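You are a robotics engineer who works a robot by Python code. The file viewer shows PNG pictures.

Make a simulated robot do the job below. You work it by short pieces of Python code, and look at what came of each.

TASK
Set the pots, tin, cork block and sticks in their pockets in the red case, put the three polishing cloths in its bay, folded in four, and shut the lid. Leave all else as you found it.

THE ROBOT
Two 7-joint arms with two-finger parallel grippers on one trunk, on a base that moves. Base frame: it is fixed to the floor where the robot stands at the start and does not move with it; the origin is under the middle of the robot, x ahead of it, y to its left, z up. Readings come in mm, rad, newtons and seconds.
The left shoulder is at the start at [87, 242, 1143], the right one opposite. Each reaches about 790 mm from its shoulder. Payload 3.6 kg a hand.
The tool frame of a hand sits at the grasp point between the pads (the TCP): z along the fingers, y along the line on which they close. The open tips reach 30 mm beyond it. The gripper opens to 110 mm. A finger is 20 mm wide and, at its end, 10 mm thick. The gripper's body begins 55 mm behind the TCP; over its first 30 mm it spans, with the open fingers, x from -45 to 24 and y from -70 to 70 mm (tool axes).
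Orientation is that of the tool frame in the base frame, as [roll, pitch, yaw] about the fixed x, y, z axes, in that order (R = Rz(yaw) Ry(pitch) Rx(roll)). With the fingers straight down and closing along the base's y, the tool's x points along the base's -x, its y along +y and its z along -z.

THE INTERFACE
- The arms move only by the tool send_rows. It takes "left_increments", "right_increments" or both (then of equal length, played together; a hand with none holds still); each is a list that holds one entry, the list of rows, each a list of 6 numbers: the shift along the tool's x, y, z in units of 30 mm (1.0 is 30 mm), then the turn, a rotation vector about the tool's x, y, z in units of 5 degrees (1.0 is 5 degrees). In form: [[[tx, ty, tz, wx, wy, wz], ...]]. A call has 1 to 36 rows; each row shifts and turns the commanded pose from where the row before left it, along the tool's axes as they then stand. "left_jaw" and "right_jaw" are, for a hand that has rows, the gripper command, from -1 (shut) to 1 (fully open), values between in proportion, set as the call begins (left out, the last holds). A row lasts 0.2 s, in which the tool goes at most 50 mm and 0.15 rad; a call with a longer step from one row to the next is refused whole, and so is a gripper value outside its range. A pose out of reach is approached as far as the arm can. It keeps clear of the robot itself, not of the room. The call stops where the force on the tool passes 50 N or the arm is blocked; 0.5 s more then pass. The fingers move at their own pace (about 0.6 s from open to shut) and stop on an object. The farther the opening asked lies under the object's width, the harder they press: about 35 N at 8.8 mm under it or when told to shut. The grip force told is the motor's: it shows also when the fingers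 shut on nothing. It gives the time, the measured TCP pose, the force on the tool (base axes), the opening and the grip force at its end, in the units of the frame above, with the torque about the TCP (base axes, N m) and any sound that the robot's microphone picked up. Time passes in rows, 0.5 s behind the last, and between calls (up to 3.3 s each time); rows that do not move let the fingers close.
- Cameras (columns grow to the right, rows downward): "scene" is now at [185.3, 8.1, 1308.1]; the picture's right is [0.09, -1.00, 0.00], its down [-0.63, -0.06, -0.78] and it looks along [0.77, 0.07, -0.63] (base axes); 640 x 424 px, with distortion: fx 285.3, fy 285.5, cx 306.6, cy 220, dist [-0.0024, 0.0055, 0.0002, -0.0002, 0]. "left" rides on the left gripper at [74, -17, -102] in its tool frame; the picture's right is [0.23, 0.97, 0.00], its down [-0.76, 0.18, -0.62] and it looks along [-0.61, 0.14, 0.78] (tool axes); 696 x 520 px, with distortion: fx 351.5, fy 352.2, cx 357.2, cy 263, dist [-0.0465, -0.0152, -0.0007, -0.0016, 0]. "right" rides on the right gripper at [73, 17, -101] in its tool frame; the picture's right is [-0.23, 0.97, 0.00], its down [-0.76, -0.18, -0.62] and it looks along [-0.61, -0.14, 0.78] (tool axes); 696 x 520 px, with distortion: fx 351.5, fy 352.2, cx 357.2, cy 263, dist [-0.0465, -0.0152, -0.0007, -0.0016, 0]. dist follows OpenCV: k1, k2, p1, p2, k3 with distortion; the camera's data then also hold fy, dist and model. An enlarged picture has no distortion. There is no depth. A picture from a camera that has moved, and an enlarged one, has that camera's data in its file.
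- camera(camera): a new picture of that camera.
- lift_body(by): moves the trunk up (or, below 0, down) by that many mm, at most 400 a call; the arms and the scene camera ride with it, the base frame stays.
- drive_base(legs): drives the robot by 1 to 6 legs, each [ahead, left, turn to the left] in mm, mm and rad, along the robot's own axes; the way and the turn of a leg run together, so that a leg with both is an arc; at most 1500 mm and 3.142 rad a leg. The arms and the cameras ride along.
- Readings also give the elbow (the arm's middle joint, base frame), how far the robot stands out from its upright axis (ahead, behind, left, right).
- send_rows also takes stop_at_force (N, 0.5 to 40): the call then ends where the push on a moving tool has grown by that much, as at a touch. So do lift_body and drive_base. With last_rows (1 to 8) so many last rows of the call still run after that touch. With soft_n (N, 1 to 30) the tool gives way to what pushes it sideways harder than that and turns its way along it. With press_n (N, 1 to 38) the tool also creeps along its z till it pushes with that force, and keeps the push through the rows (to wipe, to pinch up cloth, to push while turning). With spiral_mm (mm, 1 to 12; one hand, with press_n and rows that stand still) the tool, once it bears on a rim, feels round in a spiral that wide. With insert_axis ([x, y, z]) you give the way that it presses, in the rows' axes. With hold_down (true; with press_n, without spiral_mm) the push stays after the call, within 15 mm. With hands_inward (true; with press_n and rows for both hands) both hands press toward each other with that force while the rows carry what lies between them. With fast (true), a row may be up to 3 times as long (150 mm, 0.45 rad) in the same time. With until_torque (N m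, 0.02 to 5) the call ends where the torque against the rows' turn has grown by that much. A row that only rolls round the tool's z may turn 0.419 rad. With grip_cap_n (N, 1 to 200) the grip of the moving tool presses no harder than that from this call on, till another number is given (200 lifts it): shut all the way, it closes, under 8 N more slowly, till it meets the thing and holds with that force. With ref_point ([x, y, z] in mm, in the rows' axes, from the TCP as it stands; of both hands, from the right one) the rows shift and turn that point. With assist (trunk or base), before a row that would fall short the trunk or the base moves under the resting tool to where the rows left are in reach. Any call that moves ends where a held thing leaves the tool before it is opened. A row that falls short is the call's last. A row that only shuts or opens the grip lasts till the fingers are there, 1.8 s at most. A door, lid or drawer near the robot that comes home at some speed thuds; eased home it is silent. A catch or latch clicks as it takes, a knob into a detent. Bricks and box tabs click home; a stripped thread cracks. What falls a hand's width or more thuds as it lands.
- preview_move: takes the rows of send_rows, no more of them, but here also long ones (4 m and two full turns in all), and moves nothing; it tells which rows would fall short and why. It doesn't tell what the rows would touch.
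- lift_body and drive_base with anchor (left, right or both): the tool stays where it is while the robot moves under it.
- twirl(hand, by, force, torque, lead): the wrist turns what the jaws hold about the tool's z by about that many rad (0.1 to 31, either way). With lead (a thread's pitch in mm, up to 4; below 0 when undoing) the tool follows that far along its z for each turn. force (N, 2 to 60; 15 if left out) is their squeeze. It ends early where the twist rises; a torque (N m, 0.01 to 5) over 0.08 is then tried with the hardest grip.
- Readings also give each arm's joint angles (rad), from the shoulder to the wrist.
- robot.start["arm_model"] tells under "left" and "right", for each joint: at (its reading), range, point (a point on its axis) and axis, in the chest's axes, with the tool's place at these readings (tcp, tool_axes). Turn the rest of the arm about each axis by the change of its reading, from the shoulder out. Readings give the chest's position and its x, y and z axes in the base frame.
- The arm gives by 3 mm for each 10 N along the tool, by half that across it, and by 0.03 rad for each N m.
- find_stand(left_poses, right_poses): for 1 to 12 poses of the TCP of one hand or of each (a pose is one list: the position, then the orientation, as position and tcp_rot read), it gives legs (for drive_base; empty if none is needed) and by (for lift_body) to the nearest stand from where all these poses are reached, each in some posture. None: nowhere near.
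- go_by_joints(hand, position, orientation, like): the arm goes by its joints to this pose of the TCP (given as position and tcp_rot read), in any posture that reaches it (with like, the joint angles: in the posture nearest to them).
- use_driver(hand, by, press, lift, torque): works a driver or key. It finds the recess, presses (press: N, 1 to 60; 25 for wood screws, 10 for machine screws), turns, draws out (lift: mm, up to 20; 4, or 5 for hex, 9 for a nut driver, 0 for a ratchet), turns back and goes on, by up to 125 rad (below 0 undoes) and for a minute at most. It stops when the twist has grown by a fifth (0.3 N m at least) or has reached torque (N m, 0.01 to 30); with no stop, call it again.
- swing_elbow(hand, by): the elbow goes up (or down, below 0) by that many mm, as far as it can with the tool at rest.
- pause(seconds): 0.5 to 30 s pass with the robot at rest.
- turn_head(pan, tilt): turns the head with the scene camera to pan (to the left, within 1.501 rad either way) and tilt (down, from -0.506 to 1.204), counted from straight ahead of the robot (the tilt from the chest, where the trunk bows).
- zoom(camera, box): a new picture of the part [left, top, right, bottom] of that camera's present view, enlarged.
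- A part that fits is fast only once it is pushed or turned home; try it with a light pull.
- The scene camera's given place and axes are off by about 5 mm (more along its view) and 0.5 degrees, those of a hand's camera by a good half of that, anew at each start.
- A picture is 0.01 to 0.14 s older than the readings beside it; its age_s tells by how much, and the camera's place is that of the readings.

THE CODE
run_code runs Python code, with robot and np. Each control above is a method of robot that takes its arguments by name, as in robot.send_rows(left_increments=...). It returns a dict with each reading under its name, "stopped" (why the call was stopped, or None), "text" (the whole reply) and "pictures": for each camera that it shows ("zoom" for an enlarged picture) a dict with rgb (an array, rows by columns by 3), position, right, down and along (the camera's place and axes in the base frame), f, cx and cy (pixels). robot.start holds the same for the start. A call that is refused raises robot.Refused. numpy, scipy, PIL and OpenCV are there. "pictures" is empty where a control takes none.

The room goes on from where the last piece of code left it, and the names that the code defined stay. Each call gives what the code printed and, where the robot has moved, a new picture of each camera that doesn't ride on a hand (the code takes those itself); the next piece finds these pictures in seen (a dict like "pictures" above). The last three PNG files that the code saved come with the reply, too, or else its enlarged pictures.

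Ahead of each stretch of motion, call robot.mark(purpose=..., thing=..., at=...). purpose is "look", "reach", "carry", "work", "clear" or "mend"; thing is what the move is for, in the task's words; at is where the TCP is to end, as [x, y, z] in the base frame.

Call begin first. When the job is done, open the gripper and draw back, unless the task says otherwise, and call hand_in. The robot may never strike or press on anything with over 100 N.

Request:
begin()

```text
The code runs in /workdir/runs/start0.
t: 0.0
left_position: [428.9, 198.6, 1007.5]
left_tcp_rot: [-3.138, -0.007, 3.134]
left_contact_force: [0.0, 0.0, 0.0]
left_torque: [0.0, 0.0, 0.0]
left_gripper_width: 109.9
left_finger_force: 0.0
left_joint angles: [1.772, 0.86, -1.398, 2.1, 2.417, -2.136, 1.981]
left_elbow: [312.2, 460.0, 1151.0]
right_position: [386.2, -138.7, 971.0]
right_tcp_rot: [3.14, -0.005, -3.135]
right_contact_force: [0.0, 0.0, 0.0]
right_torque: [0.0, 0.0, 0.0]
right_gripper_width: 109.9
right_finger_force: 0.1
right_joint angles: [1.998, 0.703, -1.766, 2.229, -1.967, 1.716, -2.176]
right_elbow: [337.0, -422.1, 1197.9]
trunk travel left (down, up): [-259.0, 504.0]
robot x, y, heading: [-3.5, -1.5, -0.0]
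stands out: [490.0, 270.0, 520.0, 490.0]
chest position: [67.7, -0.1, 1146.2]
chest axes: [[0.9824, 0.0, -0.1868], [0.0, 1.0, 0.0], [0.1868, 0.0, 0.9824]]
head pan, tilt: [0.091, 0.679]
at 0 s; pictures: scene
```

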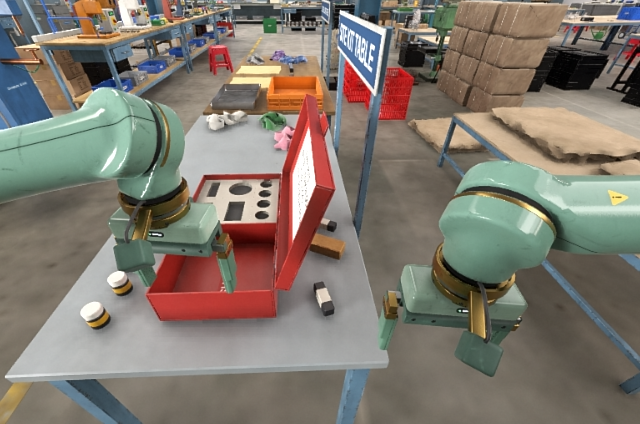

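```python
from PIL import Image
import json
print(robot.start.keys())
print(robot.start['arm_model'])
def save(p,name):
    Image.fromarray(p['rgb']).save(name)
r=robot.zoom(camera='scene',box=[150,70,390,250]); save(r['pictures']['zoom'],'z1.png'); print({k:v for k,v in r['pictures']['zoom'].items() if k!='rgb'}, r['pictures']['zoom']['rgb'].shape)
r=robot.camera(camera='left'); save(r['pictures']['left'],'l.png');print({k:v for k,v in r['pictures']['left'].items() if k!='rgb'})
r=robot.camera(camera='right'); save(r['pictures']['right'],'r.png')
print(r['text'])
```

```text
dict_keys(['stopped', 'text', 't', 'left_position', 'left_tcp_rot', 'left_contact_force', 'left_torque', 'left_gripper_width', 'left_finger_force', 'left_joint angles', 'left_elbow', 'right_position', 'right_tcp_rot', 'right_contact_force', 'right_torque', 'right_gripper_width', 'right_finger_force', 'right_joint angles', 'right_elbow', 'trunk travel left (down, up)', 'robot x, y, heading', 'stands out', 'chest position', 'chest axes', 'head pan, tilt', 'pictures', 'arm_model'])
{'left': {'at': [1.77221, 0.86045, -1.39749, 2.09998, 2.41746, -2.13681, 1.98043], 'range': [[-1.15192, 2.96706], [-0.40143, 2.56563], [-2.56563, 2.56563], [0.03491, 2.51327], [-2.86234, 2.86234], [-2.86234, 2.86234], [-3.00197, 3.00197]], 'point': [[19.3, 173.6, 0.2], [19.3, 241.7, 0.2], [79.1, 312.6, 12.4], [239.0, 459.5, 50.3], [291.0, 382.7, 77.5], [345.7, 199.2, 118.5], [355.7, 199.0, 64.4]], 'axis': [[0.0, -1.0, 0.0], [-0.2005, 0.0, 0.9797], [-0.6389, -0.7581, -0.1308], [0.3256, -0.1124, -0.9388], [-0.2792, 0.9372, -0.2091], [-0.8691, 0.3522, 0.3473], [-0.1812, 0.0033, 0.9834]], 'slides': [False, False, False, False, False, False, False], 'tcp': [380.1, 198.6, -68.4], 'tool_axes': [[-0.9834, 0.0072, -0.1812], [0.0076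, 1.0, -0.0019], [0.1812, -0.0033, -0.9834]]}, 'right': {'at': [1.99893, 0.70389, -1.76575, 2.22809, -1.96716, 1.71618, -2.17608], 'range': [[-1.15192, 2.96706], [-0.40143, 2.56563], [-2.56563, 2.56563], [0.03491, 2.51327], [-2.86234, 2.86234], [-2.86234, 2.86234], [-3.00197, 3.00197]], 'point': [[19.3, -173.7, 0.2], [19.3, -241.7, 0.2], [84.2, -302.3, 29.8], [254.8, -421.9, 101.6], [291.5, -332.5, 99.0], [310.6, -139.1, 74.7], [320.6, -139.0, 20.6]], 'axis': [[0.0, -1.0, 0.0], [0.4156, 0.0, -0.9095], [0.6933, -0.6473, 0.3168], [-0.2937, 0.1476, 0.9444], [0.0973, 0.9875, -0.1241], [-0.6128, 0.4889, -0.6209], [0.1816, 0.0018, -0.9834]], 'slides': [False, False, False, False, False, False, False], 'tcp': [345.1, -138.8, -112.1], 'tool_axes': [[-0.9833, -0.0066, -0.1817], [-0.0068, 1.0, 0.0006], [0.1816, 0.0018, -0.9834]]}}
{'position': array([ 185.3,    8.1, 1308.1]), 'right': array([ 0.0912, -0.9958,  0.    ]), 'down': array([-0.6262, -0.0573, -0.7776]), 'along': array([ 0.7743,  0.0709, -0.6288]), 'f': 669.5, 'cx': 405.7, 'cy': 351.9, 'age_s': 0.019} (422, 640, 3)
{'position': array([ 356.2,  181.8, 1111.1]), 'right': array([-0.2216,  0.9751, -0.0037]), 'down': array([0.7662, 0.1763, 0.618 ]), 'along': array([ 0.6033,  0.1341, -0.7861]), 'f': 351.5, 'cx': 357.2, 'cy': 263.0, 'fy': 352.2, 'dist': array([-0.0465, -0.0152, -0.0007, -0.0016,  0.    ]), 'model': 'radial', 'age_s': 0.041}
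taken
at 0 s; pictures: z1.png, l.png, r.png
```

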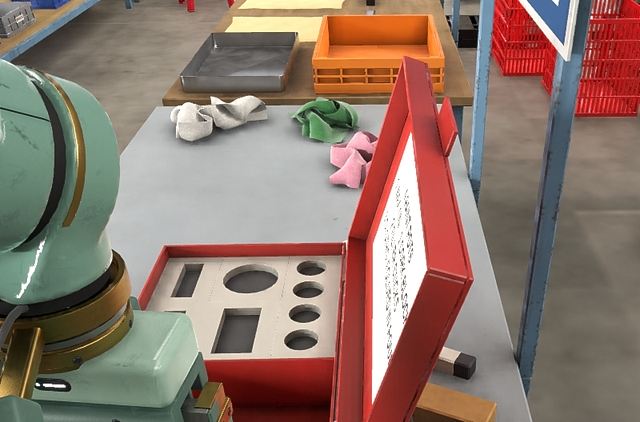

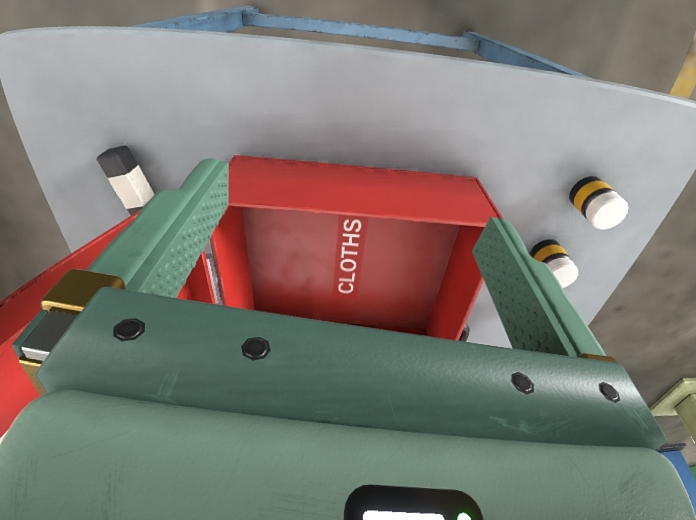

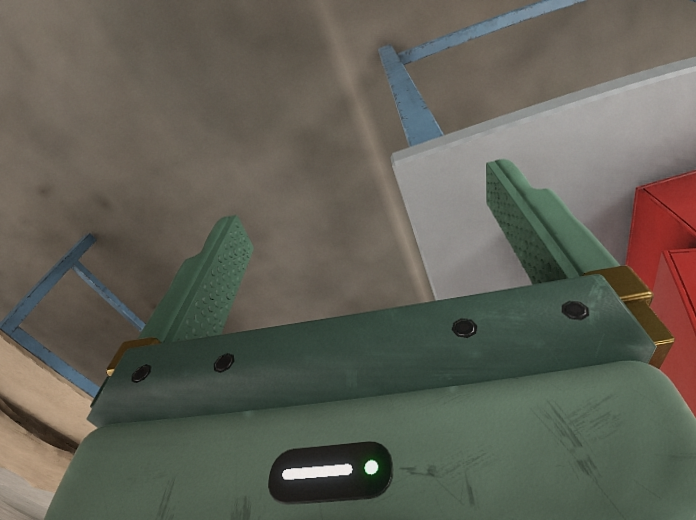

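```python
S0=robot.camera(camera='scene')['pictures']['scene']
print({k:v for k,v in S0.items() if k!='rgb'})
Z={}
for n,b in dict(a=[0,190,240,390],b=[240,180,420,340],c=[190,95,330,185]).items():
    r=robot.zoom(camera='scene',box=b); Z[n]=r['pictures']['zoom']; save(Z[n],f'z{n}.png')
```

```text
{'position': array([ 185.3,    8.1, 1308.1]), 'right': array([ 0.0912, -0.9958,  0.    ]), 'down': array([-0.6262, -0.0573, -0.7776]), 'along': array([ 0.7743,  0.0709, -0.6288]), 'f': 285.3, 'cx': 306.6, 'cy': 220.0, 'fy': 285.5, 'dist': array([-0.0024,  0.0055,  0.0002, -0.0002,  0.    ]), 'model': 'radial', 'age_s': 0.019}
at 0 s; pictures: za.png, zb.png, zc.png
```

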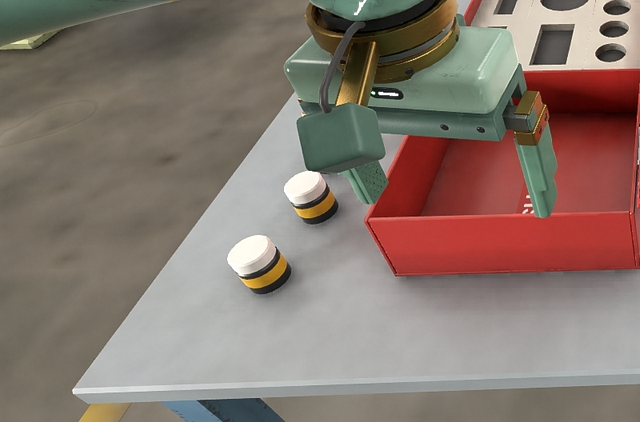

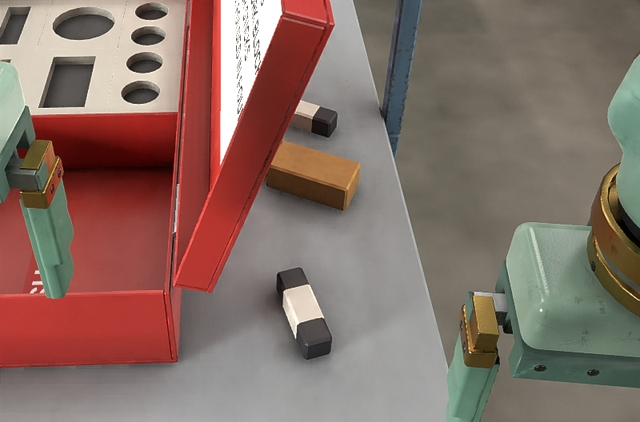

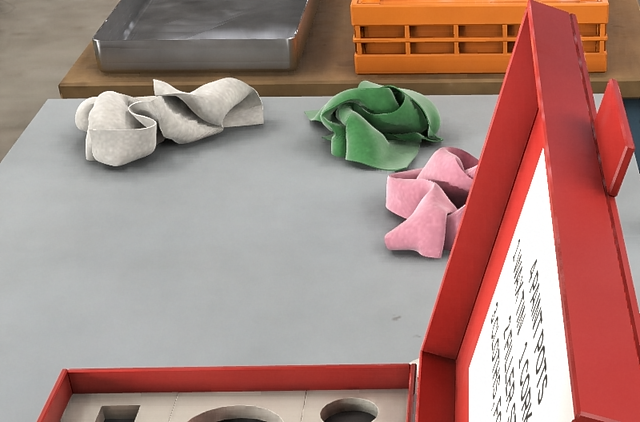

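```python
import cv2
from scipy.spatial.transform import Rotation as Rot
L0=robot.camera(camera='left')['pictures']['left']; R0=robot.camera(camera='right')['pictures']['right']
def ray(p,uv):
    u,v=uv
    fy=p.get('fy',p['f'])
    if 'dist' in p and p['dist'] is not None:
        K=np.array([[p['f'],0,p['cx']],[0,fy,p['cy']],[0,0,1.]])
        x,y=cv2.undistortPointsIter(np.array([[[u,v]]],float),K,np.array(p['dist'],float),None,None,(cv2.TERM_CRITERIA_COUNT|cv2.TERM_CRITERIA_EPS,50,1e-9))[0,0] if hasattr(cv2,'undistortPointsIter') else cv2.undistortPoints(np.array([[[u,v]]],float),K,np.array(p['dist'],float))[0,0]
    else:
        x=(u-p['cx'])/p['f']; y=(v-p['cy'])/fy
    d=np.array(p['along'])+x*np.array(p['right'])+y*np.array(p['down'])
    return np.array(p['position'],float), d/np.linalg.norm(d)
def onz(p,uv,z):
    o,d=ray(p,uv); return o+d*(z-o[2])/d[2]
def tri(*obs):
    A=np.zeros((3,3));b=np.zeros(3);rs=[]
    for p,uv in obs:
        o,d=ray(p,uv);M=np.eye(3)-np.outer(d,d);A+=M;b+=M@o;rs.append((o,M))
    X=np.linalg.solve(A,b)
    return X,[round(float(np.linalg.norm(M@(X-o))),1) for o,M in rs]
def proj(p,X):
    X=np.atleast_2d(np.array(X,float))-np.array(p['position'])
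    z=X@np.array(p['along']);x=X@np.array(p['right'])/z;y=X@np.array(p['down'])/z
    if 'dist' in p and p['dist'] is not None:
        k1,k2,p1,p2,k3=p['dist'];r2=x*x+y*y;s=1+k1*r2+k2*r2*r2+k3*r2**3
        x,y=x*s+2*p1*x*y+p2*(r2+2*x*x), y*s+p1*(r2+2*y*y)+2*p2*x*y
    return np.stack([p['cx']+p['f']*x,p['cy']+p.get('fy',p['f'])*y],1)
np.set_printoptions(precision=1,suppress=True)
print('pot1 top',tri((Z['a'],(251,254)),(L0,(607,210))))
print('pot2 top',tri((Z['a'],(305,186)),(L0,(563,272))))
print('table corner R',tri((S0,(388,361)),(R0,(392,153))))
print('case bottom corner L',tri((Z['a'],(395,275)),(L0,(478,177))))
print('case top corner L',tri((Z['a'],(366,220)),(L0,(503,224))))
print('case bottom corner R',tri((Z['b'],(177,362)),(L0,(233,155))))
print('case top corner R',tri((Z['b'],(168,291)),(L0,(228,205))))
```

```text
pot1 top (array([452.5, 429.6, 846.9]), [1.1, 1.1])
pot2 top (array([501.1, 395.2, 883.8]), [0.6, 0.6])
table corner R (array([ 430. , -116.4,  791.5]), [5.5, 5.5])
case bottom corner L (array([463.7, 317.6, 812.8]), [0.7, 0.7])
case top corner L (array([461.9, 312. , 897.9]), [0.0, 0.0])
case bottom corner R (array([496.3,  97.5, 804.2]), [0.1, 0.1])
case top corner R (array([522.3, 106.1, 851.1]), [2.1, 2.1])
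at 0 s; pictures: none, as the robot has not moved
```

```python
for zt in (790,805,820):
    print('zt',zt)
    for n,p,uv in [('tNL',Z['a'],(73,391)),('tNR',S0,(388,361)),('tNR-r',R0,(392,153)),('tFL',Z['c'],(48,99)),('tFR',Z['c'],(632,94)),('caseNL',Z['a'],(395,275)),('caseNL l',L0,(478,177)),('caseNR',Z['b'],(177,362)),('caseNR l',L0,(233,155)),
       ('white',Z['c'],(160,135)),('green',Z['c'],(378,140)),('pink',Z['c'],(440,225)),('stick1',Z['b'],(305,325)),('cork',Z['b'],(315,190)),('stick2',Z['b'],(315,128)),('pot1',Z['a'],(268,275)),('pot2',Z['a'],(318,210))]:
        print(n,onz(p,uv,zt))
```

```text
zt 790
tNL [352.1 541.8 790. ]
tNR [ 436.5 -115.5  790. ]
tNR-r [ 425.  -118.2  790. ]
tFL [1646.2  704.5  790. ]
tFR [1724.7   33.   790. ]
caseNL [476.9 331.2 790. ]
caseNL l [471.5 328.5 790. ]
caseNR [505.1 100.  790. ]
caseNR l [502.7  93.6 790. ]
white [1546.9  540.   790. ]
green [1554.   301.2  790. ]
pink [1343.3  202.6  790. ]
stick1 [547.4   3.3 790. ]
cork [699.9   0.3 790. ]
stick2 [791.4   3.2 790. ]
pot1 [465.9 451.7 790. ]
pot2 [542.2 448.8 790. ]
zt 805
tNL [347.2 526.4 805. ]
tNR [ 429.2 -111.9  805. ]
tNR-r [ 419.1 -118.4  805. ]
tFL [1603.9  684.3  805. ]
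tFR [1680.1   32.3  805. ]
caseNL [468.5 321.8 805. ]
caseNL l [466.1 321.7 805. ]
caseNR [495.9  97.3 805. ]
caseNR l [495.8  97.8 805. ]
white [1507.5  524.6  805. ]
green [1514.3  292.7  805. ]
pink [1309.8  196.9  805. ]
stick1 [536.9   3.5 805. ]
cork [685.    0.5 805. ]
stick2 [773.8   3.4 805. ]
pot1 [457.8 438.9 805. ]
pot2 [531.9 436.  805. ]
zt 820
tNL [342.4 510.9 820. ]
tNR [ 422.  -108.3  820. ]
tNR-r [ 413.2 -118.6  820. ]
tFL [1561.6  664.1  820. ]
tFR [1635.6   31.6  820. ]
caseNL [460.  312.5 820. ]
caseNL l [460.8 314.8 820. ]
caseNR [486.6  94.7 820. ]
caseNR l [489.  101.9 820. ]
white [1468.1  509.2  820. ]
green [1474.7  284.2  820. ]
pink [1276.2  191.3  820. ]
stick1 [526.5   3.6 820. ]
cork [670.1   0.7 820. ]
stick2 [756.3   3.5 820. ]
pot1 [449.6 426.  820. ]
pot2 [521.5 423.3 820. ]
at 0 s; pictures: none, as the robot has not moved
```

```python
for n,b in dict(d=[180,165,290,238],e=[265,125,345,245],f=[290,205,370,325]).items():
    r=robot.zoom(camera='scene',box=b); Z[n]=r['pictures']['zoom']; save(Z[n],f'z{n}.png')
```

```text
at 0 s; pictures: zd.png, ze.png, zf.png
```

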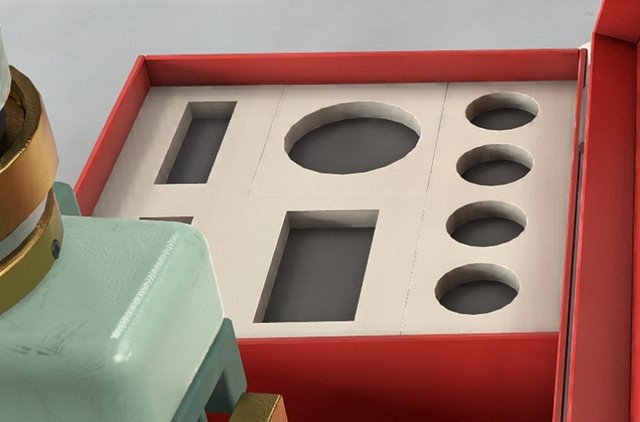

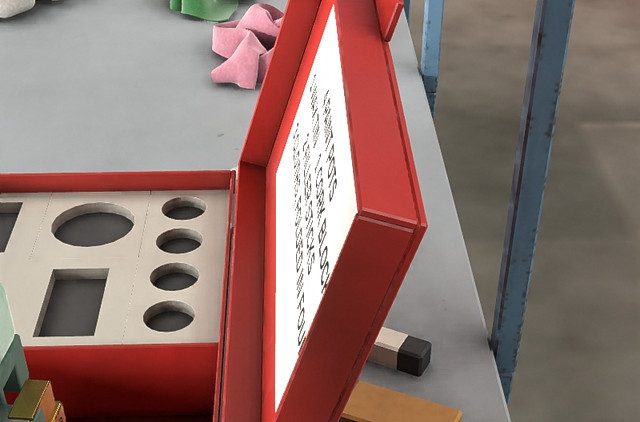

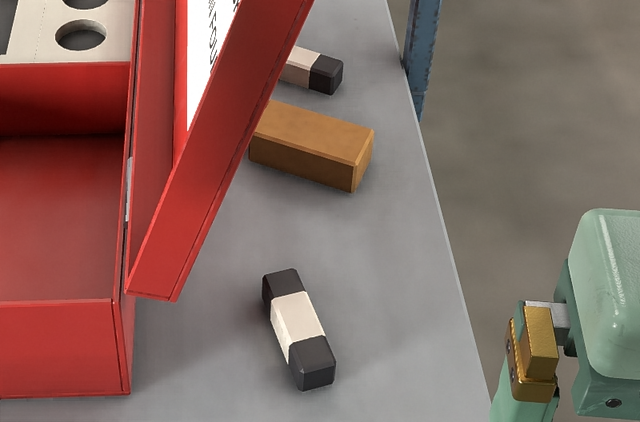

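```python
ZT=805.
th=np.radians(7.2); U=np.array([np.cos(th),np.sin(th),0]); V=np.array([-np.sin(th),np.cos(th),0]); EZ=np.array([0,0,1.])
O=np.array([495.8,97.6,0])
def T(X): X=np.array(X,float)-O; return np.array([X@U,X@V,X[2]])
def W(u,v,z): return O+u*U+v*V+z*EZ
def onplane(p,uv,P0,n):
    o,d=ray(p,uv); return o+d*((np.array(P0)-o)@n)/(d@n)
for n,p,uv in [('topNL',Z['a'],(366,220)),('topNL l',L0,(503,224)),('topNR',Z['f'],(120,298)),('botNR',Z['f'],(131,393)),('lid low in',Z['f'],(128,292)),('lid low out',Z['f'],(176,302)),('lid up in',Z['e'],(358,213)),('lid up out',Z['e'],(427,226))]:
    print(n,T(onplane(p,uv,O,U)))
for zz in (880,885,890):
  print(zz)
  for n,p,uv in [('FL',Z['d'],(141,55)),('FR',Z['d'],(586,49))]:
    print(n,T(onz(p,uv,zz)))
```

```text
topNL [ -0.  222.7 889.1]
topNL l [  0.  223.5 886. ]
topNR [  0.   -1.4 891.6]
botNR [ -0.   -1.3 806.4]
lid low in [ -0.   -5.7 896.3]
lid low out [  0.  -29.5 887.1]
lid up in [  -0.   -73.  1107.6]
lid up out [   0.   -99.2 1101.3]
880
FL [434.8 229.  880. ]
FR [433.1   0.9 880. ]
885
FL [426.  225.7 885. ]
FR [424.4   0.3 885. ]
890
FL [417.2 222.4 890. ]
FR [415.6  -0.2 890. ]
at 0 s; pictures: none, as the robot has not moved
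```

```python
for uv in [(152,86),(577,81)]:
    print(T(onplane(Z['d'],uv,W(414,0,0),U)))
for zf in (860,865):
  print('zf',zf)
  for n,uv in [('div L',(245,339)),('div R',(559,333)),('p1 L',(465,110)),('p1 R',(539,112)),('p1 T',(503,92)),('p1 B',(500,130)),('p2',(495,164)),('p3',(486,223)),('p4',(478,289)),('p4L',(435,291)),('p4R',(520,286)),('p4T',(482,263)),('p4B',(474,314)),
     ('tinL',(284,144)),('tinR',(422,131)),('tinT',(360,101)),('tinB',(345,175)),('cork a',(287,211)),('cork b',(380,209)),('cork c',(355,320)),('cork d',(253,323)),('st a',(190,102)),('st b',(238,101)),('st c',(206,183)),('st d',(154,184)),('st2 a',(140,217)),('st2 b',(193,216))]:
    print(n,T(onz(Z['d'],uv,zf)))
print('cork')
for n,uv in [('bl',(250,161)),('br',(354,192)),('brr',(372,155))]: print(n,T(onz(Z['f'],uv,ZT)))
for h in (28,32,36):
    print(h,[T(onz(Z['f'],uv,ZT+h)) for uv in [(250,134),(357,164),(375,129),(270,99)]])
print('stick1')
for h in (18,22,26):
    print(h,[T(onz(Z['f'],uv,ZT+h)) for uv in [(263,273),(297,268),(335,364),(301,372)]])
print([T(onz(Z['f'],uv,ZT)) for uv in [(303,391),(335,383),(262,295)]])
print('stick2',[T(onz(Z['f'],uv,ZT)) for uv in [(334,95),(343,80),(280,80)]],[T(onz(Z['f'],uv,ZT+22)) for uv in [(335,75),(343,60),(283,61),(295,46)]])
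```

```text
[414.  219.7 873.9]
[414.    5.3 872.5]
zf 860
div L [227.5 139.4 860. ]
div R [227.    6.3 860. ]
p1 L [408.2  62.9 860. ]
p1 R [405.  25. 860.]
p1 T [425.2  44.8 860. ]
p1 B [388.6  43.6 860. ]
p2 [357.9  43.7 860. ]
p3 [308.7  44.  860. ]
p4 [258.8  43.4 860. ]
p4L [258.   62.2 860. ]
p4R [260.3  25.1 860. ]
p4T [277.8  43.3 860. ]
p4B [241.2  43.6 860. ]
tinL [379.4 149.7 860. ]
tinR [389.1  82.6 860. ]
tinT [418.9 117.8 860. ]
tinB [350.8 115.4 860. ]
cork a [321.5 138.1 860. ]
cork b [321.7  94.7 860. ]
cork c [238.8  94.5 860. ]
cork d [238.3 138.  860. ]
st a [420.9 205.  860. ]
st b [421.  180.6 860. ]
st c [346.3 181.  860. ]
st d [346.3 205.8 860. ]
st2 a [319.  205.8 860. ]
st2 b [319.  181.2 860. ]
zf 865
div L [221.4 137.2 865. ]
div R [220.9   5.6 865. ]
p1 L [400.1  61.6 865. ]
p1 R [396.9  24.2 865. ]
p1 T [416.9  43.8 865. ]
p1 B [380.7  42.5 865. ]
p2 [350.4  42.7 865. ]
p3 [301.7  43.  865. ]
p4 [252.3  42.4 865. ]
p4L [251.6  61.  865. ]
p4R [253.8  24.2 865. ]
p4T [271.1  42.2 865. ]
p4B [234.9  42.6 865. ]
tinL [371.6 147.5 865. ]
tinR [381.2  81.1 865. ]
tinT [410.6 115.9 865. ]
tinB [343.4 113.5 865. ]
cork a [314.4 136.  865. ]
cork b [314.5  93.1 865. ]
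cork c [232.6  92.9 865. ]
cork d [232.  135.9 865. ]
st a [412.6 202.2 865. ]
st b [412.8 178.  865. ]
st c [338.8 178.4 865. ]
st d [338.8 202.9 865. ]
st2 a [311.9 202.9 865. ]
st2 b [311.9 178.7 865. ]
cork
bl [181.2 -75.9 805. ]
br [ 149.2 -145.3  805. ]
brr [ 184.2 -162.4  805. ]
28 [array([179.2, -75.6, 833. ]), array([ 148.1, -145.1,  833. ]), array([ 181.2, -161.7,  833. ]), array([214.7, -91.4, 833. ])]
32 [array([175. , -75.4, 837. ]), array([ 144.2, -144.3,  837. ]), array([ 177. , -160.8,  837. ]), array([210.2, -91.1, 837. ])]
36 [array([170.8, -75.2, 841. ]), array([ 140.3, -143.5,  841. ]), array([ 172.8, -159.9,  841. ]), array([205.7, -90.7, 841. ])]
stick1
18 [array([ 68.1, -78.7, 823. ]), array([ 71.2, -99.5, 823. ]), array([   3.6, -115.2,  823. ]), array([ -0.8, -95.9, 823. ])]
22 [array([ 65. , -78.4, 827. ]), array([ 68. , -99.1, 827. ]), array([   1. , -114.7,  827. ]), array([ -3.4, -95.5, 827. ])]
26 [array([ 61.8, -78.2, 831. ]), array([ 64.8, -98.7, 831. ]), array([  -1.7, -114.1,  831. ]), array([ -6. , -95.1, 831. ])]
[array([ -1.2, -97.7, 805. ]), array([   3.3, -116.3,  805. ]), array([ 65.7, -78.2, 805. ])]
stick2 [array([ 249.1, -142.6,  805. ]), array([ 266.2, -151.4,  805. ]), array([ 267.9, -102.9,  805. ])] [array([ 246.5, -141.7,  827. ]), array([ 263.8, -149.7,  827. ]), array([ 264.2, -104.3,  827. ]), array([ 281.9, -114.8,  827. ])]
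at 0 s; pictures: none, as the robot has not moved
```

```python
AM=robot.start['arm_model']
ST={k:v for k,v in robot.start.items() if k not in('pictures','arm_model','text')}
def upd(r):
    for k,v in r.items():
        if k not in ('pictures','text'): ST[k]=v
    return r
def Rof(rpy): return Rot.from_euler('xyz',rpy).as_matrix()
def rpy(R): return Rot.from_matrix(R).as_euler('xyz').tolist()
def pose(h): return np.array(ST[h+'_position'],float),Rof(ST[h+'_tcp_rot'])
def fk(h,q,cp=None,cR=None):
    m=AM[h]; R=np.eye(3); t=np.zeros(3); pts=[]; axs=[]
    for i in range(7):
        p=R@np.array(m['point'][i])+t; a=R@np.array(m['axis'][i]); a/=np.linalg.norm(a)
        pts.append(p); axs.append(a)
        Ri=Rot.from_rotvec(a*(q[i]-m['at'][i])).as_matrix()
        R=Ri@R; t=Ri@(t-p)+p
    tcp=R@np.array(m['tcp'])+t; Rt=R@np.array(m['tool_axes']).T
    if cp is None: cp=np.array(ST['chest position']); cR=np.array(ST['chest axes']).T
    return cR@tcp+cp, cR@Rt, (cR@np.array(pts).T).T+cp, (cR@np.array(axs).T).T
for h in('left','right'):
    p,R,pts,_=fk(h,ST[h+'_joint angles']); print(p,pose(h)[0]); print(pts)
def toolR(zdir,xdir):
    z=np.array(zdir,float);z/=np.linalg.norm(z);x=np.array(xdir,float);x-=z*(x@z);x/=np.linalg.norm(x)
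    return np.stack([x,np.cross(z,x),z],1)
def hR(az,tilt):
    # az: direction (deg, table frame) the hand faces (camera is on the opposite side); tilt: fingers lean forward to az
    f=np.cos(np.radians(az))*U+np.sin(np.radians(az))*V; t=np.radians(tilt)
    return toolR(f*np.sin(t)-EZ*np.cos(t), -f*np.cos(t)-EZ*np.sin(t))
def rows_between(p0,R0,p1,R1,n):
    rv=Rot.from_matrix(R0.T@R1).as_rotvec(); rows=[];R=R0.copy()
    for i in range(n):
        d=R.T@(p1-p0)/n; rows.append(list(d/30)+list(np.degrees(rv/n)/5)); R=R@Rot.from_rotvec(rv/n).as_matrix()
    return rows
p0,Rr=pose('right')
r=robot.preview_move(right_increments=[rows_between(p0,Rr,W(272,-125,825),hR(65,35),10)]); print(r['text']); print(r.keys())
r=robot.find_stand(right_poses=[list(W(272,-125,825))+rpy(hR(65,35))]); print(r['text'])
r=robot.find_stand(left_poses=[list(W(387,41,890))+rpy(hR(0,25))]); print(r['text'])
```

```text
[ 428.3  198.3 1007.8] [ 428.9  198.6 1007.5]
[[  86.7  173.5 1142.8]
 [  86.7  241.6 1142.8]
 [ 147.8  312.5 1143.6]
 [ 312.   459.3 1150.9]
 [ 368.1  382.5 1167.9]
 [ 429.5  198.9 1197.8]
 [ 429.2  198.7 1142.8]]
[ 385.2 -138.7  971.2] [ 386.2 -138.7  971. ]
[[  86.7 -173.8 1142.8]
 [  86.7 -241.8 1142.8]
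 [ 156.1 -302.3 1159.7]
 [ 337.2 -421.8 1198.2]
 [ 372.6 -332.3 1188.7]
 [ 386.5 -138.9 1161.2]
 [ 386.1 -138.8 1106.1]]
right hand would fall short: row 6, 7, 8, 9, 10 (row 6: joint 7 at its end (1 is at the shoulder); short by 35.0 mm and 0.105 rad; the last pose is in reach with the trunk moved by -200.0 mm; with assist the robot looks for a place from which the rows are in reach)
dict_keys(['stopped', 'text', 'right hand would fall short', 'pictures'])
legs: [[150.0, 75.0, 0.0]]
by: -100.0
legs: [[150.0, 0.0, 0.0], [0.0, 0.0, -0.262]]
by: -100.0
at 0 s; pictures: scene
```

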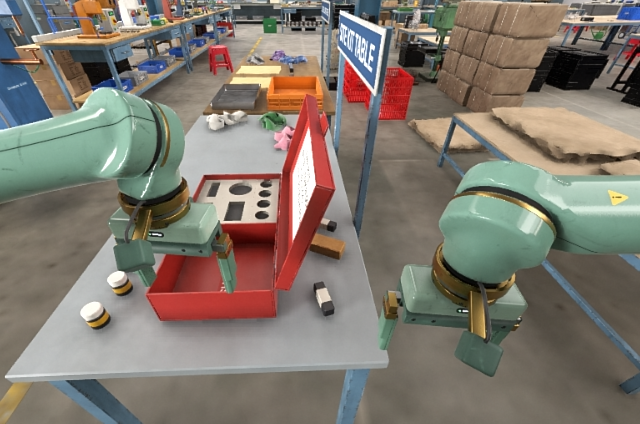

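```python
robot.mark(purpose='look',thing='table and floor round the base',at=ST['left_position'])
r=upd(robot.turn_head(pan=0.45,tilt=1.2)); print(r['text'])
S1=robot.camera(camera='scene')['pictures']['scene']
Image.fromarray(S1['rgb']).resize((1280,848),Image.LANCZOS).save('s.png')
print({k:v for k,v in S1.items() if k!='rgb'})
```

```text
t: 1.4
left_position: [428.9, 198.6, 1007.5]
left_tcp_rot: [-3.138, -0.007, 3.134]
left_contact_force: [0.0, 0.0, 0.0]
left_torque: [0.0, 0.0, 0.0]
left_gripper_width: 109.9
left_finger_force: 0.0
left_joint angles: [1.772, 0.86, -1.398, 2.1, 2.417, -2.136, 1.981]
left_elbow: [312.2, 460.0, 1151.0]
right_position: [386.2, -138.7, 971.0]
right_tcp_rot: [3.14, -0.005, -3.135]
right_contact_force: [-0.1, 0.0, 0.2]
right_torque: [0.0, -0.01, 0.0]
right_gripper_width: 109.9
right_finger_force: 0.1
right_joint angles: [1.998, 0.703, -1.766, 2.229, -1.967, 1.716, -2.176]
right_elbow: [337.0, -422.1, 1197.9]
trunk travel left (down, up): [-259.0, 504.0]
robot x, y, heading: [-3.5, -1.5, -0.0]
stands out: [490.0, 270.0, 520.0, 490.0]
chest position: [67.7, -0.1, 1146.2]
chest axes: [[0.9824, 0.0, -0.1868], [0.0, 1.0, 0.0], [0.1868, 0.0, 0.9824]]
head pan, tilt: [0.452, 1.201]
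{'position': array([ 148.6,   24.9, 1269.3]), 'right': array([ 0.4, -0.9, -0. ]), 'down': array([-0.8, -0.4, -0.4]), 'along': array([ 0.3,  0.2, -0.9]), 'f': 285.3, 'cx': 306.6, 'cy': 220.0, 'fy': 285.5, 'dist': array([-0.,  0.,  0., -0.,  0.]), 'model': 'radial', 'age_s': 0.04}
at 1 s; pictures: scene, s.png
```

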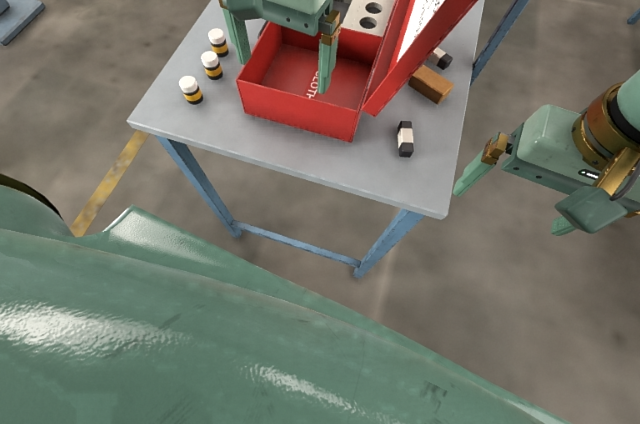

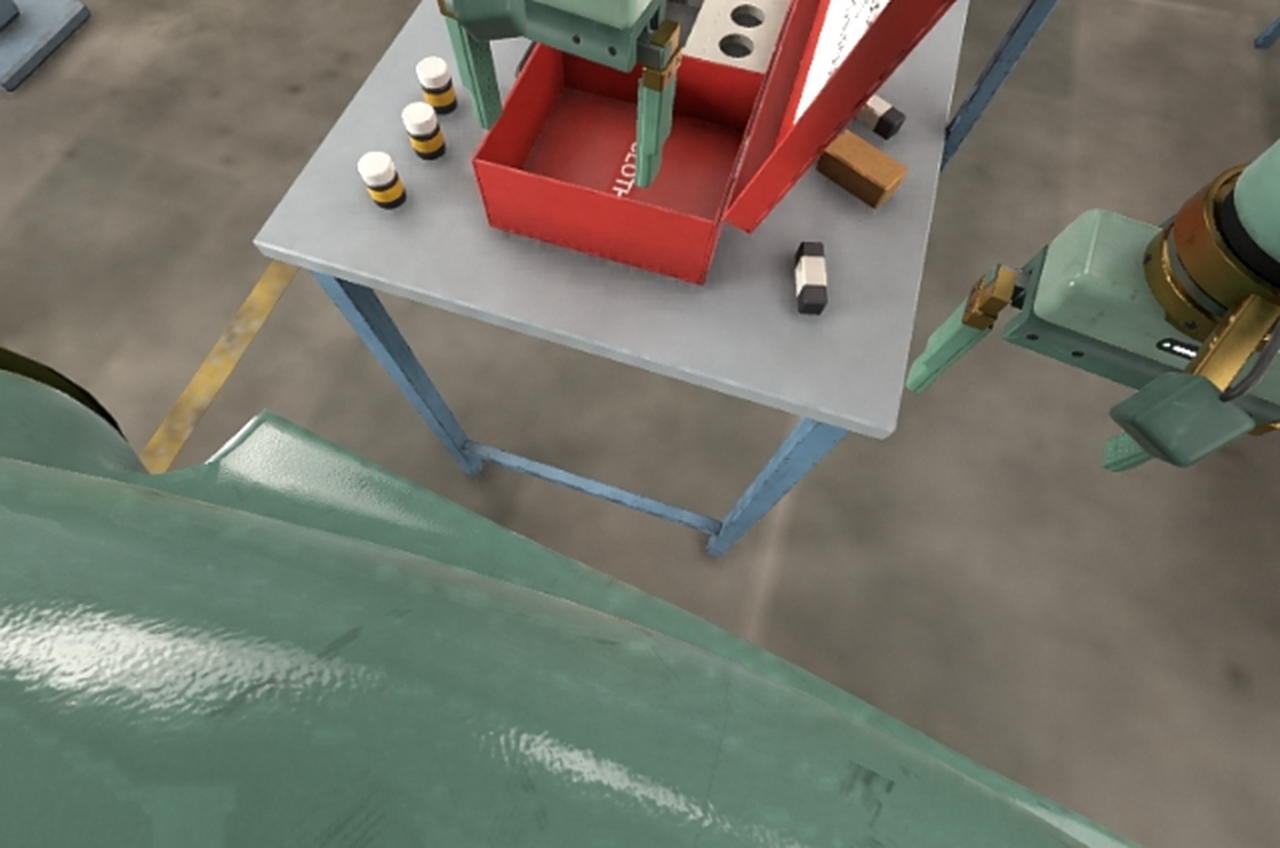

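```python
np.set_printoptions(precision=2,suppress=True)
for uv in [(473/2,472/2),(716/2,555/2)]: print('foot',T(onz(S1,uv,0)))
for uv in [(254/2,241/2),(893/2,431/2)]: print('corner',T(onz(S1,uv,ZT)))
print('caseNR',T(onz(S1,(705/2,283/2),ZT)),'caseNL',T(onz(S1,(490/2,226/2),ZT)))
print('post',T(onz(S1,(945/2,165/2),300)))
print('blue foot', onz(S1,(10/2,90/2),0),onz(S1,(88/2,12/2),0))
def stand(**k):
    r=robot.find_stand(**k)
    x,y,a=ST['robot x, y, heading']
    if r.get('legs') is None: print(r['text']); return
    for l in r['legs']:
        x+=np.cos(a)*l[0]-np.sin(a)*l[1]; y+=np.sin(a)*l[0]+np.cos(a)*l[1]; a+=l[2]
    print(r['legs'],r['by'],'-> T',T([x,y,0])[:2],round(np.degrees(a)-7.2,1))
for u in (300,400,450,500,550,600,700):
    print(u,end=' ');stand(left_poses=[list(W(u,112,890))+rpy(hR(0,0))])
for v in (200,100,0,-50,-100):
    print(v,end=' ');stand(left_poses=[list(W(800,v,830))+rpy(hR(-90,0))],right_poses=[list(W(500,v,830))+rpy(hR(-90,0))])
for n,b in dict(g=[160,0,320,106]).items():
    r=robot.zoom(camera='scene',box=b); Z[n]=r['pictures']['zoom']; save(Z[n],f'z{n}.png')
```

```text
foot [-68.28 413.46   0.  ]
foot [ -73.43 -173.88    0.  ]
corner [-95.14 441.01 805.  ]
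corner [ -96.56 -201.14  805.  ]
caseNR [  1.24  -3.41 805.  ] caseNL [ -1.48 223.1  805.  ]
post [ 865.13 -401.34  300.  ]
blue foot [ 822.58 2425.67    0.  ] [1203.56 2478.19    0.  ]
300 [[150.0, 0.0, 0.0], [0.0, 0.0, -0.262]] -100.0 -> T [-358.97  -54.54] -22.2
400 [[150.0, 75.0, 0.0], [0.0, 0.0, -0.524]] -100.0 -> T [-349.57   19.87] -37.2
450 [[600.0, -375.0, 0.0]] 0.0 -> T [  40.49 -482.98] -7.2
500 [[675.0, -300.0, 0.0]] 0.0 -> T [ 124.29 -417.97] -7.2
550 [[675.0, -300.0, 0.0]] 0.0 -> T [ 124.29 -417.97] -7.2
600 [[675.0, -300.0, 0.0]] 0.0 -> T [ 124.29 -417.97] -7.2
700 [[750.0, -300.0, 0.0]] -100.0 -> T [ 198.7  -427.37] -7.2
200 [[750.0, 675.0, 0.0], [0.0, 0.0, -1.047]] 0.0 -> T [320.9  539.94] -67.2
100 [[750.0, 675.0, 0.0], [0.0, 0.0, -1.047]] 0.0 -> T [320.9  539.94] -67.2
0 [[1050.0, -150.0, 0.0], [0.0, 0.0, -1.571]] 0.0 -> T [ 515.14 -316.16] -97.2
-50 [[1050.0, -150.0, 0.0], [0.0, 0.0, -1.047]] 0.0 -> T [ 515.14 -316.16] -67.2
-100 [[975.0, -150.0, 0.0], [0.0, 0.0, -1.047]] -100.0 -> T [ 440.73 -306.76] -67.2
at 1 s; pictures: scene, zg.png
```

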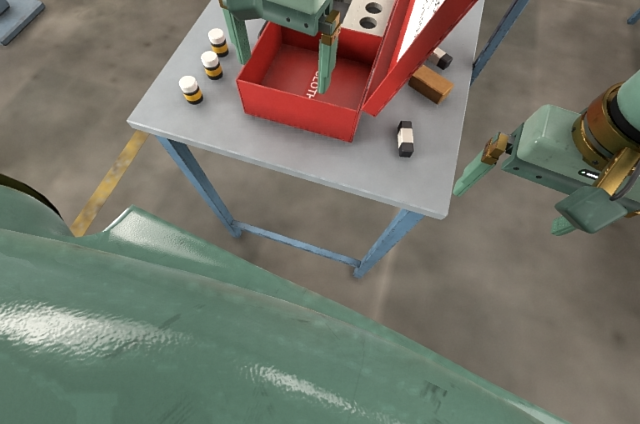

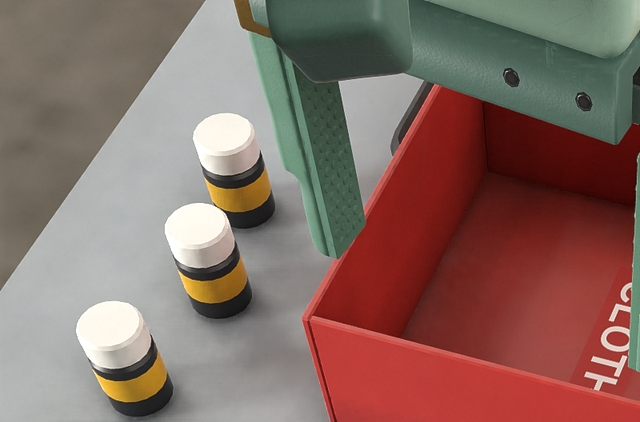

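```python
from scipy.optimize import least_squares
CH_R=np.array(ST['chest axes']).T; CH_P=np.array(ST['chest position'])-np.array([-3.5,-1.5,0])
def chest_at(u,v,hd,dz=0,dx=0):
    a=np.radians(hd)+th; Rz=Rot.from_euler('z',a).as_matrix()
    return W(u,v,0)+Rz@(CH_P+np.array([dx,0,dz])), Rz@CH_R
def jac(h,q,cp,cR):
    p,R,pts,axs=fk(h,q,cp,cR)
    return p,R,pts,np.concatenate([np.cross(axs,p-pts).T/300,axs.T])
def ik(h,p1,R1,q0,cp=None,cR=None,n=12):
    # follows the straight path, least joint motion, no limits applied
    if cp is None: cp=np.array(ST['chest position']); cR=np.array(ST['chest axes']).T
    q=np.array(q0,float); p0,R0,_,_=fk(h,q,cp,cR); rv=Rot.from_matrix(R1@R0.T).as_rotvec()
    for i in range(1,n+1):
        pt=p0+(p1-p0)*i/n; Rt=Rot.from_rotvec(rv*i/n).as_matrix()@R0
        for k in range(4 if i<n else 15):
            p,R,pts,J=jac(h,q,cp,cR)
            e=np.concatenate([(pt-p)/300,Rot.from_matrix(Rt@R.T).as_rotvec()])
            q+=J.T@np.linalg.solve(J@J.T+1e-3*np.eye(6),e)
    return q,np.linalg.norm(e[:3])*300,pts
def margin(h,q):
    rg=np.array(AM[h]['range']); return np.minimum(q-rg[:,0],rg[:,1]-q)
def show(h,p,R,q0,ch):
    q,e,pts=ik(h,p,R,q0,*ch); m=margin(h,q)
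    print(h,'q',q,'err %.0f'%e,'minmargin J%d %.2f'%(m.argmin()+1,m.min()),'elbow',T(pts[3]).round(),'wrist',T(pts[5]).round()); return q
qR=ST['right_joint angles']; qL=ST['left_joint angles']
for hd in (0,25):
  ch=chest_at(-360,0,hd); print('heading',hd)
  q=show('right',W(181,-118,845),hR(65,20),qR,ch)
  q=show('right',W(181,-118,845),hR(-25,0),qR,ch)
  q=show('right',W(181,-118,845),hR(-115,-20),q,ch)
  q=show('right',W(272,-118,845),hR(-115,-20),q,ch)
  q=show('left',W(33,-97,845),hR(14,25),qL,ch)
  q=show('left',W(265,187,905),hR(0,25),q,ch)
ch=chest_at(-360,420,0)
q=show('right',W(0,112,950),hR(-90,0),qR,ch)
q2=show('right',W(272,112,905),hR(-180,-20),q,ch)
q2=show('right',W(272,112,905),hR(0,20),qR,ch)
print('pocket depth',T(onplane(Z['d'],(335,227),onz(Z['d'],(335,210),873),U)),T(onplane(Z['d'],(212,119),onz(Z['d'],(213,101),873),U)),T(onplane(Z['d'],(481,282),onz(Z['d'],(482,263),873),U)),T(onplane(Z['d'],(358,119),onz(Z['d'],(360,101),873),U)))
```

```text
heading 0
right q [ 1.7   0.63 -1.87  1.68 -1.91  1.05 -3.5 ] err 0 minmargin J7 -0.50 elbow [  -2. -402. 1118.] wrist [ 153. -177. 1024.]
right q [ 1.7   0.44 -1.83  1.5  -2.06  1.53 -2.08] err 0 minmargin J3 0.74 elbow [  24. -347. 1117.] wrist [ 181. -118. 1035.]
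right q [ 1.4   0.65 -1.45  1.68 -2.21  1.36 -0.51] err 0 minmargin J5 0.66 elbow [ -20. -407. 1053.] wrist [ 154. -177. 1023.]
right q [ 1.46  0.44 -1.43  1.18 -2.06  1.36 -0.83] err 0 minmargin J5 0.80 elbow [  13. -347. 1059.] wrist [ 245. -177. 1023.]
left q [ 1.53 -0.18 -1.8   1.69  1.65 -2.05  2.85] err 0 minmargin J7 0.15 elbow [  23.  160. 1068.] wrist [ -45. -116. 1017.]
left q [ 1.55  0.63 -1.47  1.59  1.49 -1.55  1.46] err 0 minmargin J4 0.93 elbow [  -6.  404. 1089.] wrist [ 185.  187. 1077.]
heading 25
right q [ 1.82  1.37 -2.06  2.09 -2.08  0.99 -3.32] err 0 minmargin J7 -0.32 elbow [  31. -414. 1135.] wrist [ 153. -177. 1024.]
right q [ 1.74  1.17 -1.91  1.98 -2.15  1.48 -1.86] err 0 minmargin J4 0.53 elbow [  73. -369. 1131.] wrist [ 181. -118. 1035.]
right q [ 1.51  1.39 -1.71  2.09 -2.12  1.07 -0.23] err 0 minmargin J4 0.42 elbow [  25. -418. 1118.] wrist [ 154. -177. 1023.]
right q [ 1.54  1.23 -1.68  1.71 -1.91  1.09 -0.52] err 0 minmargin J4 0.80 elbow [  60. -382. 1111.] wrist [ 245. -177. 1023.]
left q [ 1.39 -0.62 -1.79  1.26  1.46 -1.9   2.36] err 0 minmargin J2 -0.22 elbow [ -96.  167. 1050.] wrist [ -45. -116. 1017.]
left q [ 1.55 -0.17 -1.42  0.82  1.47 -1.42  0.99] err 0 minmargin J2 0.23 elbow [ -77.  310. 1086.] wrist [ 185.  187. 1077.]
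right q [ 1.94  1.35 -1.77  2.38 -2.15  1.84 -1.13] err 0 minmargin J4 0.13 elbow [-174. -119. 1154.] wrist [   0.  112. 1140.]
right q [ 1.64  0.84 -1.57  1.47 -2.26  1.41  0.28] err 0 minmargin J5 0.60 elbow [ -42.  -33. 1115.] wrist [ 207.  112. 1083.]
right q [ 1.82  0.82 -1.86  1.47 -2.08  1.25 -2.77] err 0 minmargin J7 0.23 elbow [ -37.  -30. 1149.] wrist [ 207.  112. 1084.]
pocket depth [302.99 112.34 863.5 ] [399.97 188.94 862.51] [260.48  42.01 862.55] [397.44 115.38 862.5 ]
at 1 s; pictures: none, as the robot has not moved
```

```python
from scipy.spatial.transform import Slerp
from PIL import ImageDraw
CAM={'left':np.array([74,-17,-102.]),'right':np.array([73,17,-101.])}
def dense(p0,R0,wps,blend=40):
    P=[np.array(p0,float)]+[np.array(w[0],float) for w in wps]; Rs=[R0]+[w[1] for w in wps]
    n=len(wps); sl=Slerp(np.arange(n+1),Rot.from_matrix(np.array(Rs)))
    def at(s):
        i=min(int(s),n-1); return P[i]+(P[i+1]-P[i])*(s-i)
    L=[max(np.linalg.norm(P[i+1]-P[i]),1e-6) for i in range(n)]
    ss=np.linspace(0,n,n*60+1); out=[]
    for s in ss:
        p=at(s); k=int(round(s))
        if 0<k<n and blend>0:
            a=min(blend/L[k-1],.45); b=min(blend/L[k],.45)
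            if k-a<s<k+b:
                t=.5*(s-(k-a))/a if s<k else .5+.5*(s-k)/b
                p=(1-t)**2*at(k-a)+2*t*(1-t)*P[k]+t*t*at(k+b)
        out.append(p)
    return np.array(out),sl(ss)
def plan(spec,v=40,w=7.0,blend=40,n=None,start=None):
    # spec: {hand:[(p,R),...]}; v mm/row, w deg/row at the peak
    D={};N=1
    for h,wps in spec.items():
        p0,R0=(start or {}).get(h) or pose(h)
        P,Rr=dense(p0,R0,wps,blend)
        c=np.maximum(np.linalg.norm(np.diff(P,axis=0),axis=1)/v,np.degrees((Rr[:-1].inv()*Rr[1:]).magnitude())/w)+1e-9
        C=np.concatenate([[0],np.cumsum(c)]); D[h]=(P,Rr,C); N=max(N,C[-1])
    N=n or int(np.ceil(N+(1.0 if N>2 else 0)))
    wt=np.ones(N)
    if N>3: wt[0]=.55; wt[-1]=.45
    f=np.concatenate([[0],np.cumsum(wt)])/wt.sum(); out={}
    for h,(P,Rr,C) in D.items():
        cs=np.clip(f*C[-1],0,C[-1]); ps=np.stack([np.interp(cs,C,P[:,k]) for k in range(3)],1); Rs=Slerp(C,Rr)(cs).as_matrix()
        rows=[[float(x) for x in list(Rs[i].T@(ps[i+1]-ps[i])/30)+list(np.degrees(Rot.from_matrix(Rs[i].T@Rs[i+1]).as_rotvec())/5)] for i in range(N)]
        out[h]=dict(rows=rows,p=ps,R=Rs)
    return out
def jawv(wd): return float(np.clip(wd/55-1,-1,1))
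def status(r=None):
    for h in('left','right'):
        p,R=pose(h)
        print(h,'T',T(p).round(1),'F',ST[h+'_contact_force'],'w',ST[h+'_gripper_width'],'g',ST[h+'_finger_force'],'q',np.round(ST[h+'_joint angles'],2).tolist(),'elb',T(ST[h+'_elbow']).round())
    x,y,a=ST['robot x, y, heading']; print('base',T([x,y,0])[:2].round(),round(np.degrees(a-th),1),'chest',ST['chest position'])
    if r is not None:
        if r.get('stopped'): print('STOPPED',r['stopped'])
        for l in r['text'].split('\n'):
            if not any(l.startswith(k) for k in('t:','left_','right_','trunk','robot x','stands','chest','head pan')): print('>>',l)
def prev(pl):
    k={h+'_increments':[d['rows'][:36]] for h,d in pl.items()}
    return robot.preview_move(**k)['text']
def run(pl,jaw=None,quiet=False,**kw):
    N=len(next(iter(pl.values()))['rows']); r=None
    for i in range(0,N,36):
        k={h+'_increments':[d['rows'][i:i+36]] for h,d in pl.items()}
        for h,wd in (jaw or {}).items(): k[h+'_jaw']=jawv(wd)
        r=upd(robot.send_rows(**k,**kw))
        if r.get('stopped'): break
    if not quiet or r.get('stopped'): status(r)
    return r
def grip(h,wd,n=1,**kw):
    r=upd(robot.send_rows(**{h+'_increments':[[[0]*6]*n],h+'_jaw':jawv(wd)},**kw)); return r
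def mark(p,t,at): robot.mark(purpose=p,thing=t,at=[float(x) for x in at])
def legs_to(pts):
    x,y,a=ST['robot x, y, heading']; legs=[]
    for u,v,hd in pts:
        P=W(u,v,0); a1=np.radians(hd)+th; da=a1-a; d=P[:2]-[x,y]
        am=a+da/2; k=1 if abs(da)<1e-6 else (da/2)/np.sin(da/2)
        legs.append([float(k*(np.cos(am)*d[0]+np.sin(am)*d[1])),float(k*(-np.sin(am)*d[0]+np.cos(am)*d[1])),float(da)])
        x,y,a=P[0],P[1],a1
    return legs
def hand_spheres(h,wd=50):
    S=[]
    for s in(-1,1):
        for z in(25,10,-10,-30): 
            for x in(-5,5): S.append((x,s*(wd/2+5+(4 if z<0 else 0)),z,5 if z>0 else 8))
    for x in(-35,-10,14):
        for y in(-60,-30,0,30,60):
            for z in(-65,-85,-105): S.append((x,y,z,11))
    S+=[(0,0,-130,46),(0,0,-190,64)]
    c=CAM[h]-13*np.array([-.61,0,.78]); S.append((*c,34))
    return np.array(S,float)
def boxd(P,lo,hi): 
    q=np.maximum(np.array(lo)-P,P-np.array(hi)); return np.linalg.norm(np.maximum(q,0),axis=1)+np.minimum(q.max(1),0)
def Tn(P): P=np.atleast_2d(P)-O; return np.stack([P@U,P@V,P[:,2]],1)
def lidd(Pt):
    a=np.radians(17.7); dv=Pt[:,1]+4; dz=Pt[:,2]-892
    Q=np.stack([Pt[:,0],-dv*np.sin(a)+dz*np.cos(a),-dv*np.cos(a)-dz*np.sin(a)],1)
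    return np.minimum(boxd(Q,[0,0,0],[420,230,27]),boxd(Q,[170,225,15],[250,255,30]))
def clear(h,ps,Rs,q0=None,ch=(None,None),wd=50):
    S=hand_spheres(h,wd); q=np.array(q0 if q0 is not None else ST[h+'_joint angles']); o=[]
    for p,R in zip(ps,Rs):
        P=Tn(S[:,:3]@R.T+p); q,e,pts=ik(h,p,R,q,*ch,n=3)
        A=Tn(np.concatenate([np.linspace(pts[1],pts[3],8),np.linspace(pts[3],pts[5],8)]))
        o.append([(lidd(P)-S[:,3]).min(),(lidd(A)-55).min(),(boxd(P,[0,0,805],[420,225,890])-S[:,3]).min(),(boxd(P,[-96,-203,780],[1170,443,805])-S[:,3]).min(),margin(h,q).min()*100,margin(h,q).argmin()+1,e])
    o=np.array(o); i=o[:,4].argmin()
    print(h,'lid/hand %.0f lid/arm %.0f case %.0f table %.0f | J%d margin %.2f err %.0f'%(*o[:,:4].min(0),o[i,5],o[i,4]/100,o[:,6].max())); return q
def shot(h,name=None,pts=None,crop=None,scale=1):
    p=robot.camera(camera=h)['pictures'][h]
    if name: draw(p,name,pts,crop,scale)
    return p
def draw(p,name,pts=None,crop=None,scale=1):
    im=Image.fromarray(p['rgb']); c=crop or (0,0,im.width,im.height)
    im=im.crop(c).resize((int((c[2]-c[0])*scale),int((c[3]-c[1])*scale)),Image.LANCZOS)
    if pts is not None:
        d=ImageDraw.Draw(im)
        for uv in proj(p,pts):
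            x,y=(uv[0]+.5-c[0])*scale,(uv[1]+.5-c[1])*scale; d.line([x-3,y,x+3,y],fill=(0,255,255)); d.line([x,y-3,x,y+3],fill=(0,255,255))
    im.save(name)
# plan: pose of the right hand at A1, brought back to the present stand
A1=(-375,200,0)
ch1=chest_at(*A1); ch0=(np.array(ST['chest position']),np.array(ST['chest axes']).T)
Rk=hR(-115,-40); pk=W(176,-128,836)
pre=W(60,-200,930)
def carry_back(p,R,cha,chb): M=chb[1]@cha[1].T; return M@(p-cha[0])+chb[0],M@R
p_s,R_s=carry_back(pre,Rk,ch1,ch0); print(T(p_s))
pl=plan({'right':[(p_s,R_s)]}); q=clear('right',pl['right']['p'],pl['right']['R']); print(q,len(pl['right']['rows']),prev(pl))
pl2=plan({'right':[(pk-Rk[:,2]*70,Rk),(pk,Rk)]},start={'right':(pre,Rk)}); q=clear('right',pl2['right']['p'],pl2['right']['R'],q,ch1,60); print(q)
pl2=plan({'right':[(W(268,-128,836),Rk)]},start={'right':(pk,Rk)}); q=clear('right',pl2['right']['p'],pl2['right']['R'],q,ch1,60); print(q)
print(legs_to([A1]))
for uv in [(1050/2,0),(945/2,165/2)]: print(T(ray(S1,uv)[0]),T(onz(S1,uv,805)),T(onz(S1,uv,0)))
for uv in [(358,232),(376,95)]: print(T(ray(S0,uv)[0]),T(onz(S0,uv,805)),T(onz(S0,uv,0)))
```

```text
[-126.35 -487.11  930.  ]
right lid/hand 108 lid/arm 137 case 230 table 137 | J4 margin 0.29 err 0
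[ 1.68  1.62 -1.71  1.87 -1.3   1.14 -1.46] 19 every row is in reach
right lid/hand 47 lid/arm 114 case 90 table 4 | J4 margin 0.65 err 0
[ 1.51  1.13 -1.75  1.48 -1.17  0.87 -1.41]
right lid/hand 47 lid/arm 92 case 90 table 4 | J3 margin 0.82 err 0
[ 1.5   0.8  -1.7   0.93 -1.09  1.1  -1.67]
[[117.79665071476671, 243.77240740552796, 0.12566370614359174]]
[-353.57  -28.61 1269.3 ] [ 542.12 -296.37  805.  ] [2095.07 -760.62    0.  ]
[-353.57  -28.61 1269.3 ] [ 230.19 -207.15  805.  ] [1242.32 -516.7     0.  ]
[-319.27  -49.88 1308.1 ] [ 246.96 -206.46  805.  ] [1152.96 -457.      0.  ]
[-319.27  -49.88 1308.1 ] [1503.76 -537.85  805.  ] [ 4420.76 -1318.65     0.  ]
at 1 s; pictures: scene
```

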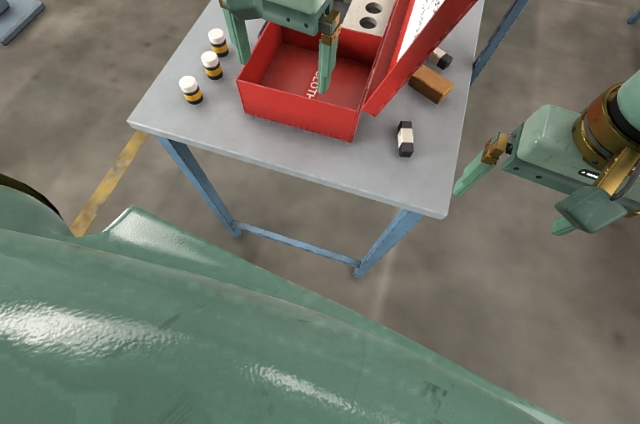

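```python
Rk=hR(-115,-40); pk=W(176,-128,836); pre=pk-Rk[:,2]*85
mark('reach','cork block',pre)
r=upd(robot.turn_head(pan=0.05,tilt=0.85))
r=upd(robot.drive_base(legs=[[100,0,0]])); status(r)
S2=shot('scene')
pl=plan({'right':[(W(70,-225,945),hR(-85,-28)),(pre,Rk)]},blend=80)
clear('right',pl['right']['p'],pl['right']['R'],wd=100); print(len(pl['right']['rows']),prev(pl))
draw(S2,'s.png',scale=2)
```

```text
left T [  45.7   96.  1008.4] F [-0.3, -0.2, -0.1] w 109.9 g 0.0 q [1.77, 0.86, -1.4, 2.1, 2.42, -2.14, 1.98] elb [ -38.  369. 1151.]
right T [ -39.2 -232.9  972. ] F [-0.4, -0.2, 0.1] w 109.9 g 0.0 q [2.0, 0.7, -1.76, 2.23, -1.96, 1.72, -2.18] elb [-123. -508. 1199.]
base [-402.  -48.] -7.2 chest [167.3, 0.2, 1146.2]
right lid/hand 56 lid/arm 96 case 131 table 69 | J4 margin 0.29 err 0
18 every row is in reach
at 5 s; pictures: scene, s.png
```

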